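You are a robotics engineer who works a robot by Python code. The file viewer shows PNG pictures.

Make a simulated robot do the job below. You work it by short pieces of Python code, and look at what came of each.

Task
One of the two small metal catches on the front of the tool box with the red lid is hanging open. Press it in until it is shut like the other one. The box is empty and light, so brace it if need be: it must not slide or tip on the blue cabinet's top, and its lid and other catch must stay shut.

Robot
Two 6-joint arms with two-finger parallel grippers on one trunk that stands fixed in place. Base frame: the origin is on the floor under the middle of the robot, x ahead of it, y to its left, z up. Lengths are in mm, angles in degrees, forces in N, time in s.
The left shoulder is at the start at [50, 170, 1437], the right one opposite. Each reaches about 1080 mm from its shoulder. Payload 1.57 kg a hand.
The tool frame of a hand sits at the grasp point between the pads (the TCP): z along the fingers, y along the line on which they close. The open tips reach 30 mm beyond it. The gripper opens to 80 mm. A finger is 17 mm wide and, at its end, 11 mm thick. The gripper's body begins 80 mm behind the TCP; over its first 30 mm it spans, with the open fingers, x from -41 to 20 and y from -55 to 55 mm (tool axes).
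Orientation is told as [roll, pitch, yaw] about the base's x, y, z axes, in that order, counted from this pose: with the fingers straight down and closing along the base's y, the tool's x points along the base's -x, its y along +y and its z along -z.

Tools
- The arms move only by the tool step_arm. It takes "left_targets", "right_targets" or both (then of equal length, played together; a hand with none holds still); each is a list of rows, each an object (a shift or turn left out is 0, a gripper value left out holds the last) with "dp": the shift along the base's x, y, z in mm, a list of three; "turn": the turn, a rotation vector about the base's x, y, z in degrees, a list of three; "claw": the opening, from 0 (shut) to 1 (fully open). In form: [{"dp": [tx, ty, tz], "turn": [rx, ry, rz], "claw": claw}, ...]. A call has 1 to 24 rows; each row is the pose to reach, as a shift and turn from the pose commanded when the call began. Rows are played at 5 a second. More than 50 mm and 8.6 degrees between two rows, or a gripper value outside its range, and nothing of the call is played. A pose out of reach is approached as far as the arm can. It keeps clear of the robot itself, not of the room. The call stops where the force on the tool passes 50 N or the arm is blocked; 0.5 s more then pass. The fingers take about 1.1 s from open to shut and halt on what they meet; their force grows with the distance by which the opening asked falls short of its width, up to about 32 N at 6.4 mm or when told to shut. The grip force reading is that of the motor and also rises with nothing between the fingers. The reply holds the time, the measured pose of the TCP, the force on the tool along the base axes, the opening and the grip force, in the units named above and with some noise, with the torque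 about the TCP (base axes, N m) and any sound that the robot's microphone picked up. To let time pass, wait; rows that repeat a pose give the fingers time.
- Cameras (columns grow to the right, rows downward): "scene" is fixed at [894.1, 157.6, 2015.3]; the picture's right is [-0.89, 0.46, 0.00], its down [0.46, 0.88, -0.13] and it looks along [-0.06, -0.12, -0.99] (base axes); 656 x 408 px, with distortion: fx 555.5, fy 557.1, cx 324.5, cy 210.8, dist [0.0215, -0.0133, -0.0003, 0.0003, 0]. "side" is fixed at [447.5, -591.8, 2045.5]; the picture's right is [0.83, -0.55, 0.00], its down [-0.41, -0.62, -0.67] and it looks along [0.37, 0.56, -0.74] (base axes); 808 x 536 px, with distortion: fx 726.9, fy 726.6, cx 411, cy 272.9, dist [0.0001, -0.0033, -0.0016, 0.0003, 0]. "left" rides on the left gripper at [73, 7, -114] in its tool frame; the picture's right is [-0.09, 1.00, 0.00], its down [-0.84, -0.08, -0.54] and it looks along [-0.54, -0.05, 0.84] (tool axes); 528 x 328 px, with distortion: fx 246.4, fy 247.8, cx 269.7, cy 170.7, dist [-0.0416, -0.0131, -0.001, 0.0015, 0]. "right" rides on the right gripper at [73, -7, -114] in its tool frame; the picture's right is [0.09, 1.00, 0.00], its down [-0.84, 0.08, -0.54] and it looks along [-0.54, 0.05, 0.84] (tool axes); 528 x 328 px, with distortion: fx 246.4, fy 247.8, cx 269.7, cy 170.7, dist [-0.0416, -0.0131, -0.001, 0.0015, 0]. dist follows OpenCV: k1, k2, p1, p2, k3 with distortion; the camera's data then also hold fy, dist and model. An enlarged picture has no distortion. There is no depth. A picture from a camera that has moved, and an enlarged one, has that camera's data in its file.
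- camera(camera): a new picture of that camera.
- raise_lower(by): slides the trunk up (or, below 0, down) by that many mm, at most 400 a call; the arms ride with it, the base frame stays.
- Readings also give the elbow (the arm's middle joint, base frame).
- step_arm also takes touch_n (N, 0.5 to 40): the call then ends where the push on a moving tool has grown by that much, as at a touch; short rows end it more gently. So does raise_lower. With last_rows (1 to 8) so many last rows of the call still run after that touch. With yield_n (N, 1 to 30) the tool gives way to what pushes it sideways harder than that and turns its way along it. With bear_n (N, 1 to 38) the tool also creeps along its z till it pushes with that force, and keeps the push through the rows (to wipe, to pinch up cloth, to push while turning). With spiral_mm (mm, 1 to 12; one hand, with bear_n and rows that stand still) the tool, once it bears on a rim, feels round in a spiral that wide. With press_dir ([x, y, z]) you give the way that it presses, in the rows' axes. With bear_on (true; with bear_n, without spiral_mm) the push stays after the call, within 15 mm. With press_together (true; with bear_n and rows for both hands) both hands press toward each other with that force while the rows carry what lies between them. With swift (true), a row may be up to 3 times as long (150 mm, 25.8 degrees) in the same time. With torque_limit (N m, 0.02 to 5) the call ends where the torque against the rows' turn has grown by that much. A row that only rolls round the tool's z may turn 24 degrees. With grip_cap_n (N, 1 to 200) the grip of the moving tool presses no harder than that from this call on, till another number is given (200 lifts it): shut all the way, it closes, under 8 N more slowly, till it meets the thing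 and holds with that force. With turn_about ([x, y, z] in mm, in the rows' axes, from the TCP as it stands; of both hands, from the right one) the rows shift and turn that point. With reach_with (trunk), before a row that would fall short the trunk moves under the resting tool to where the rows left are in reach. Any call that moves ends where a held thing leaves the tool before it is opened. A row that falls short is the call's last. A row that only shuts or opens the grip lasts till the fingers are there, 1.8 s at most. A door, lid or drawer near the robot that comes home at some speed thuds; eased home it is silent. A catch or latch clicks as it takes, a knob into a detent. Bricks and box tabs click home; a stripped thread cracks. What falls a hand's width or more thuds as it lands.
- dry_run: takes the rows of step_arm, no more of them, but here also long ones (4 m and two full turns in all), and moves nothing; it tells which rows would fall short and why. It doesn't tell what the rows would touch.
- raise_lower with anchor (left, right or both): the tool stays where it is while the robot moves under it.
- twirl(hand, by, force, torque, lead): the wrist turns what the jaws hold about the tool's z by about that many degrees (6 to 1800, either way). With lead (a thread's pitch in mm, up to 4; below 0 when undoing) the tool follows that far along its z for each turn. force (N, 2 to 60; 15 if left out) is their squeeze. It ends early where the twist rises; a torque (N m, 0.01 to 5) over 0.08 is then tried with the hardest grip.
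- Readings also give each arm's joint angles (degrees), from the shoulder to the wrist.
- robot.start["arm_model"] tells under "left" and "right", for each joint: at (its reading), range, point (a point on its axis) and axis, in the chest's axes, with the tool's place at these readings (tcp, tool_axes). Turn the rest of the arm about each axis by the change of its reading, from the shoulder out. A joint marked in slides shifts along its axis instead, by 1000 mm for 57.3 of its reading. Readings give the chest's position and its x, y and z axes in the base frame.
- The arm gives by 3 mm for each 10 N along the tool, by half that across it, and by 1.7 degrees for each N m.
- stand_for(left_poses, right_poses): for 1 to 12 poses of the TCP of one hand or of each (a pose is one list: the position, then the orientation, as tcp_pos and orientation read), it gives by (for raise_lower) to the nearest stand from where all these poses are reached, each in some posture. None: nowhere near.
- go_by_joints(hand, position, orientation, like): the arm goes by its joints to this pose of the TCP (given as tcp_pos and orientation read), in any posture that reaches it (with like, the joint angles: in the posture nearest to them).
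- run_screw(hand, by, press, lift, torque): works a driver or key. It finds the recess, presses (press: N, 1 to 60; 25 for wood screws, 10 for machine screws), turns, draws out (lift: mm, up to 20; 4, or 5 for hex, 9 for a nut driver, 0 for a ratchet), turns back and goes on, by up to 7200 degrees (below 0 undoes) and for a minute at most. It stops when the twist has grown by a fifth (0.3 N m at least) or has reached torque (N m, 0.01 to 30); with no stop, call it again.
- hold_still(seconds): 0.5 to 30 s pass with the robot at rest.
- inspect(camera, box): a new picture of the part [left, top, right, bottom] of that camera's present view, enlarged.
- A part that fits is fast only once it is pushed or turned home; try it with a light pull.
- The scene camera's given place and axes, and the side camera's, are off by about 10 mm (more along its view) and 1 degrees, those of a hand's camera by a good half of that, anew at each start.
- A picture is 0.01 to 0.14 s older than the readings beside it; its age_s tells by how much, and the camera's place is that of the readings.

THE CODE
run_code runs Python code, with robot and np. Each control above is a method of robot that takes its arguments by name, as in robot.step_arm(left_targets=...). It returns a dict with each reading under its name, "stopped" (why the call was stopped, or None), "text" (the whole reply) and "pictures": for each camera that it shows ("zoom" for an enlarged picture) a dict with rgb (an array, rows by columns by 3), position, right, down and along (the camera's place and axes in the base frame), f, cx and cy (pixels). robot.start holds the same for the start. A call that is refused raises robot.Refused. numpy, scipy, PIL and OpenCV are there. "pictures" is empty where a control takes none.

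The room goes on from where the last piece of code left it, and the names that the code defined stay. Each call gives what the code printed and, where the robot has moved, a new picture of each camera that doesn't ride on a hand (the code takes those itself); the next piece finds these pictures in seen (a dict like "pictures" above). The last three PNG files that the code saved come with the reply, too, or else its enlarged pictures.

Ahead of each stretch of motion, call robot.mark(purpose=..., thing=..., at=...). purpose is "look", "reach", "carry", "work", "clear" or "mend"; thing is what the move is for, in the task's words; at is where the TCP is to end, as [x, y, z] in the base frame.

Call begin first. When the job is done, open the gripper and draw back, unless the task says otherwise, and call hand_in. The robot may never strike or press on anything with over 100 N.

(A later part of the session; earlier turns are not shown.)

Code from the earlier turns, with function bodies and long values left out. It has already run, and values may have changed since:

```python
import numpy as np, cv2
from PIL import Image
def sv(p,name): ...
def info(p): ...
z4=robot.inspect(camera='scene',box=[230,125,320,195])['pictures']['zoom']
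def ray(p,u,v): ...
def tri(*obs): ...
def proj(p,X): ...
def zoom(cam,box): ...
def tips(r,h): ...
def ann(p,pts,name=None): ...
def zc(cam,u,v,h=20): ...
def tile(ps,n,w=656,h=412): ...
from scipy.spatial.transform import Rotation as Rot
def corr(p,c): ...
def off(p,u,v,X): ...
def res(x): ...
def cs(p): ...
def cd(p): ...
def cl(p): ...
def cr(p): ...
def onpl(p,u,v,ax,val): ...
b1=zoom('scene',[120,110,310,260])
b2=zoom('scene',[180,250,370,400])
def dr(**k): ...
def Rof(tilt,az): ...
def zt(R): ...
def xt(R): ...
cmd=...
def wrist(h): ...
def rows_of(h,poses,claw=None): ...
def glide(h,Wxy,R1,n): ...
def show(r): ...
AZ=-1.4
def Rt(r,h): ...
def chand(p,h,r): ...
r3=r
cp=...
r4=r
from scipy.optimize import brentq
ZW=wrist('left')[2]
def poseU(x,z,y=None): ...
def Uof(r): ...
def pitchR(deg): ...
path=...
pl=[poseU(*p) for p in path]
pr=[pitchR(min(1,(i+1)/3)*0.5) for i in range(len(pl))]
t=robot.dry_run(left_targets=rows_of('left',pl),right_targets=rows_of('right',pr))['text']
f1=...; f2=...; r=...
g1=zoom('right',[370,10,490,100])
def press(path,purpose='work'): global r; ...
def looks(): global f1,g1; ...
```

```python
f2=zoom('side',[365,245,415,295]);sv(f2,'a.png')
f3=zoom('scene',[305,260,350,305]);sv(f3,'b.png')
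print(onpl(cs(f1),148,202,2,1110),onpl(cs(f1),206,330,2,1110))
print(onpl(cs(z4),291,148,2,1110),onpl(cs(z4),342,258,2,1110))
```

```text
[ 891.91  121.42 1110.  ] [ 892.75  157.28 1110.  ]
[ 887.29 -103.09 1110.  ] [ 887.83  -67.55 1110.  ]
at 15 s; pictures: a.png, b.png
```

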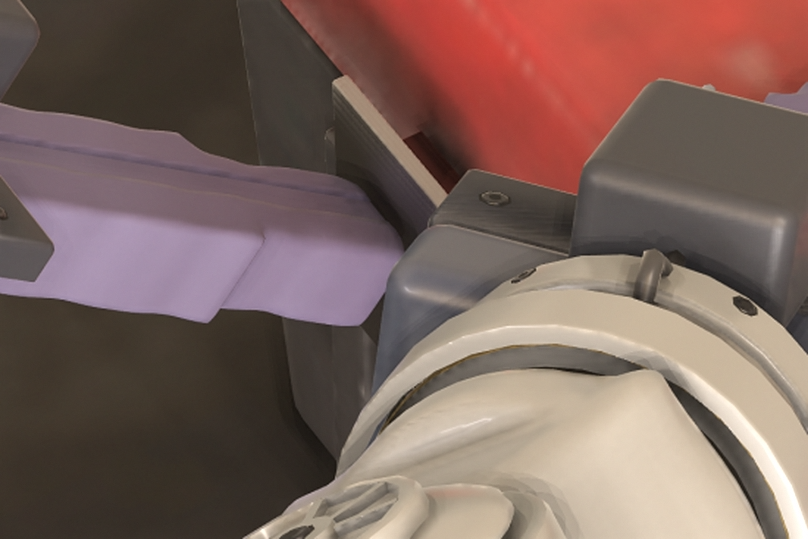

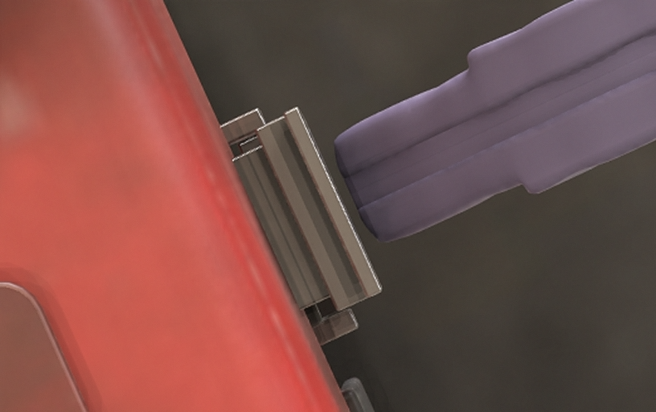

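```python
print('lid at keeper -> plate, this one',onpl(cs(f3),233,160,2,1092.3)[0]-onpl(cs(f3),298,107,2,1110)[0],' other',onpl(cs(z4),257,193,2,1092.3)[0]-onpl(cs(z4),291,148,2,1110)[0])
n=12;ss=lambda t:(lambda t:t*t*(3-2*t))(min(1,max(0,t)))
pl=[(cmd['left']['p']+np.array([-130,15,0])*ss(i/n),cmd['left']['R']) for i in range(1,n+1)]
pr=[]
for i in range(1,n+1):
    p,R=pitchR(-13*ss(i/8));pr.append((p+np.array([-135,-55,0])*ss((i-3)/(n-3)),R))
rl=rows_of('left',pl);rr=rows_of('right',pr)
for i in range(n):
    if i>=3: rl[i]['claw']=1
    if i>=5: rr[i]['claw']=1
t=robot.dry_run(left_targets=rl,right_targets=rr)['text'];print(t)
if 'every row is in reach' in t:
    robot.mark(purpose='clear',thing='the shut catch and the red lid',at=pl[-1][0].round(1).tolist())
    r=robot.step_arm(left_targets=rl,right_targets=rr);print(r['text'])
    cmd['left']=dict(p=pl[-1][0],R=pl[-1][1]);cmd['right']=dict(p=pr[-1][0],R=pr[-1][1])
    n1=zoom('scene',[120,110,310,260]);n2=zoom('scene',[180,250,370,400])
    Image.fromarray(np.concatenate([np.concatenate([b1['rgb'],b2['rgb']],0),np.concatenate([n1['rgb'],n2['rgb']],0)],1)).save('a.png')
    sv(zoom('side',[355,230,530,420]),'b.png')
    Image.fromarray(robot.camera(camera='left')['pictures']['left']['rgb']).resize((1056,656),Image.LANCZOS).save('c.png')
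```

```text
lid at keeper -> plate, this one 14.805156370746658  other 14.54256478287698
every row is in reach
time: 18.3
left_tcp_pos: [731.3, 154.9, 1108.2]
left_orientation: [-0.2, -51.0, -1.4]
left_ft_force: [0.4, -0.3, -0.2]
left_ft_torque: [0.03, 0.01, 0.0]
left_width: 79.7
left_grip_force: 0.2
left_joint angles: [-1.2, 0.0, 1.5, 4.7, 0.4, -38.8, -0.3]
left_elbow: [459.3, 160.9, 1249.0]
right_tcp_pos: [810.3, 17.9, 1200.5]
right_orientation: [1.2, -78.0, 36.8]
right_ft_force: [-0.1, -0.2, -0.5]
right_ft_torque: [0.01, 0.03, -0.01]
right_width: 79.7
right_grip_force: 0.1
right_joint angles: [-5.4, 0.0, 5.5, 5.5, 68.6, -34.4, -71.8]
right_elbow: [541.5, -124.0, 1247.0]
left joints allow a turn about the tool's z of: [170.0, -170.0]
right joints allow a turn about the tool's z of: [240.0, -100.0]
trunk travel left (down, up): [-753.0, 217.0]
chest position: [0.7, 0.7, 1246.3]
chest axes: [[1.0, 0.0, -0.0004], [0.0, 1.0, -0.0001], [0.0004, 0.0001, 1.0]]
at 18 s; pictures: scene, side, a.png, b.png, c.png
```

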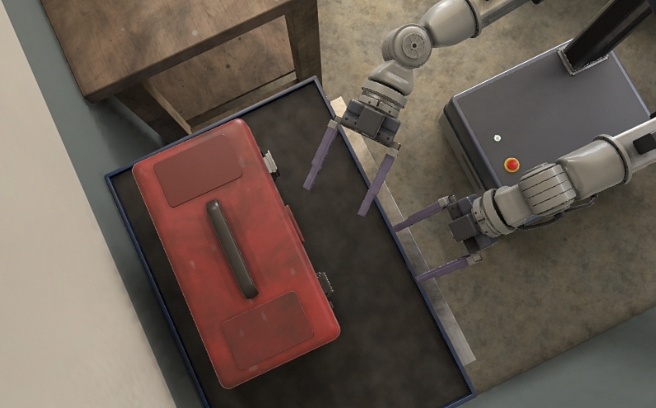

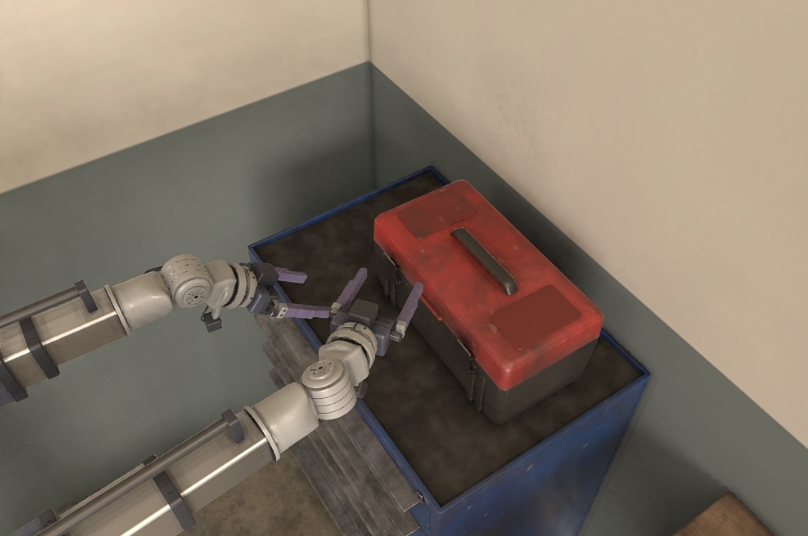

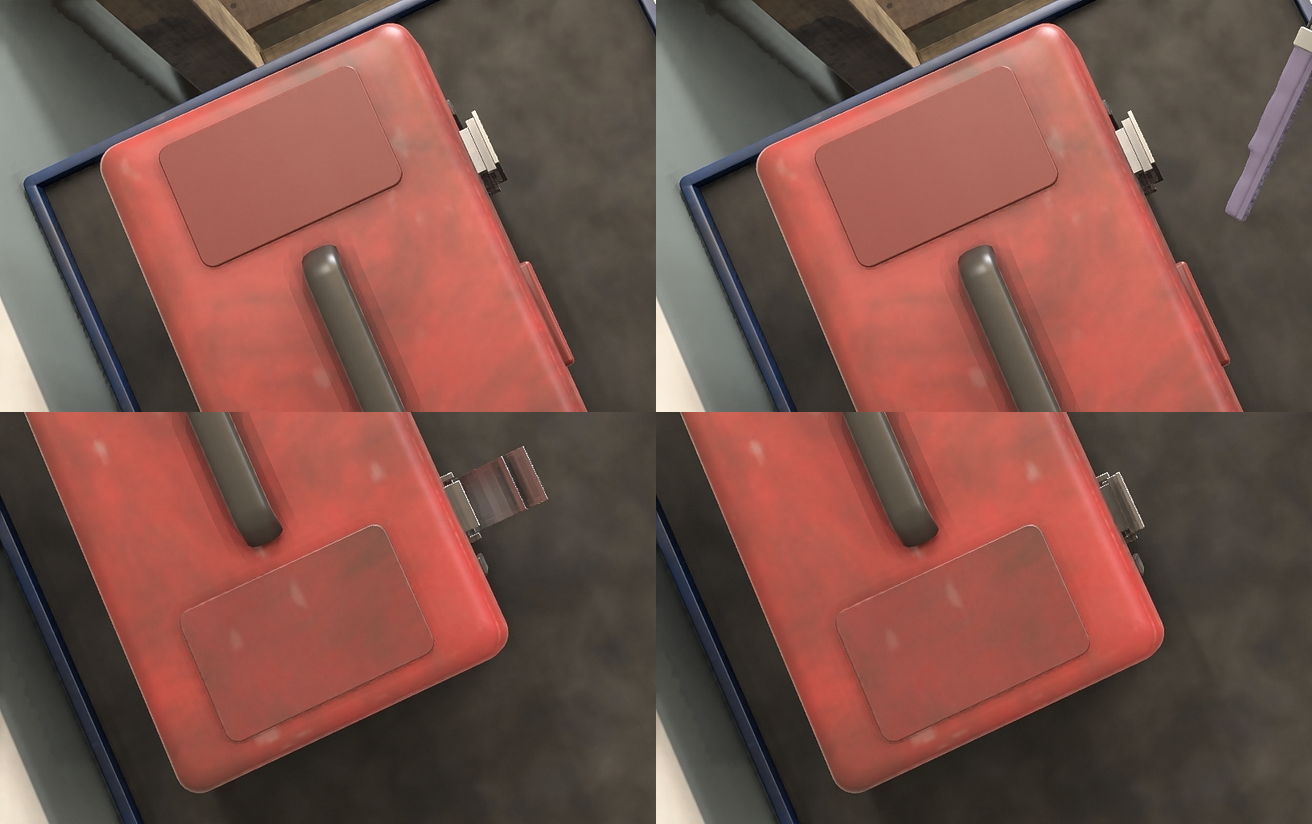

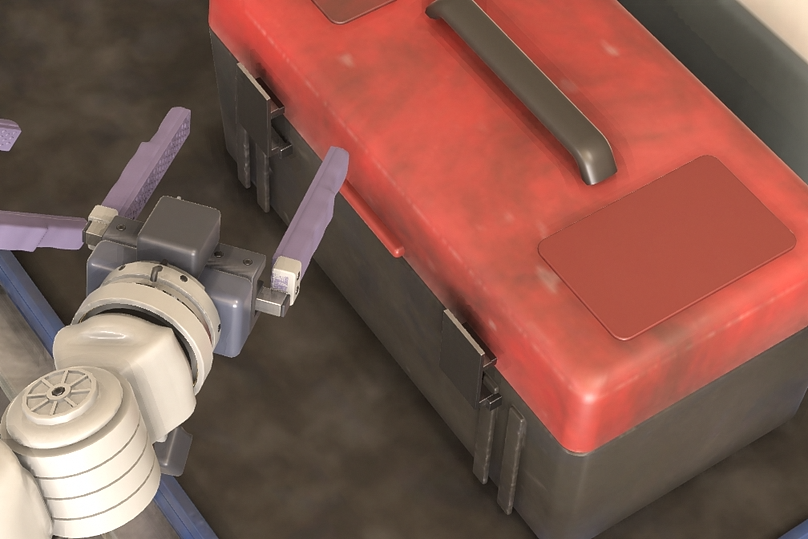

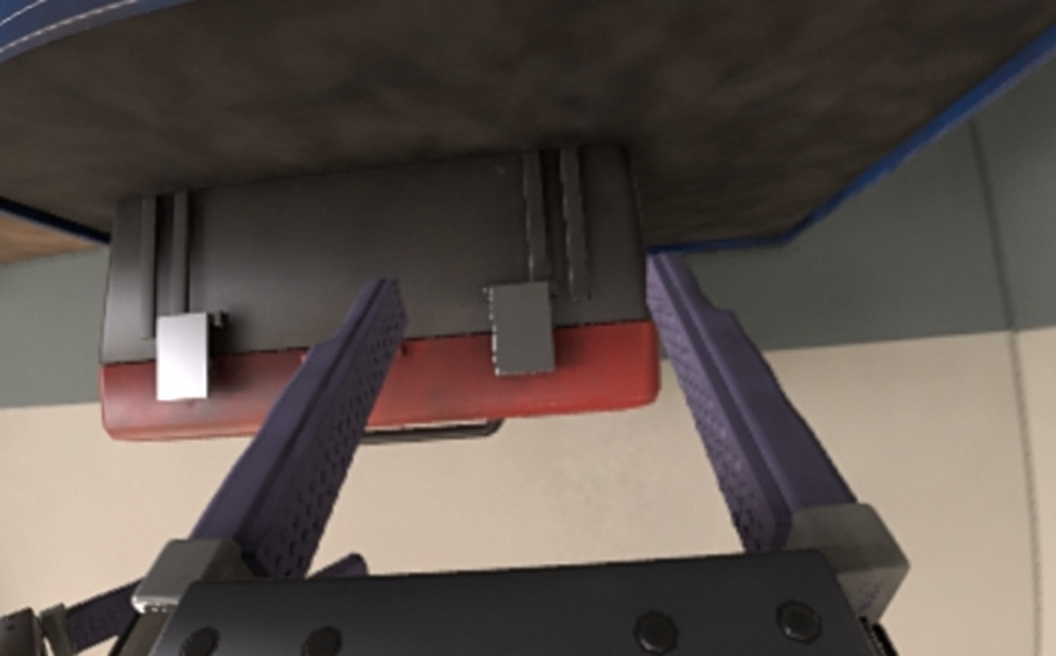

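Request:
hand_in()

```text
Handed in.
```

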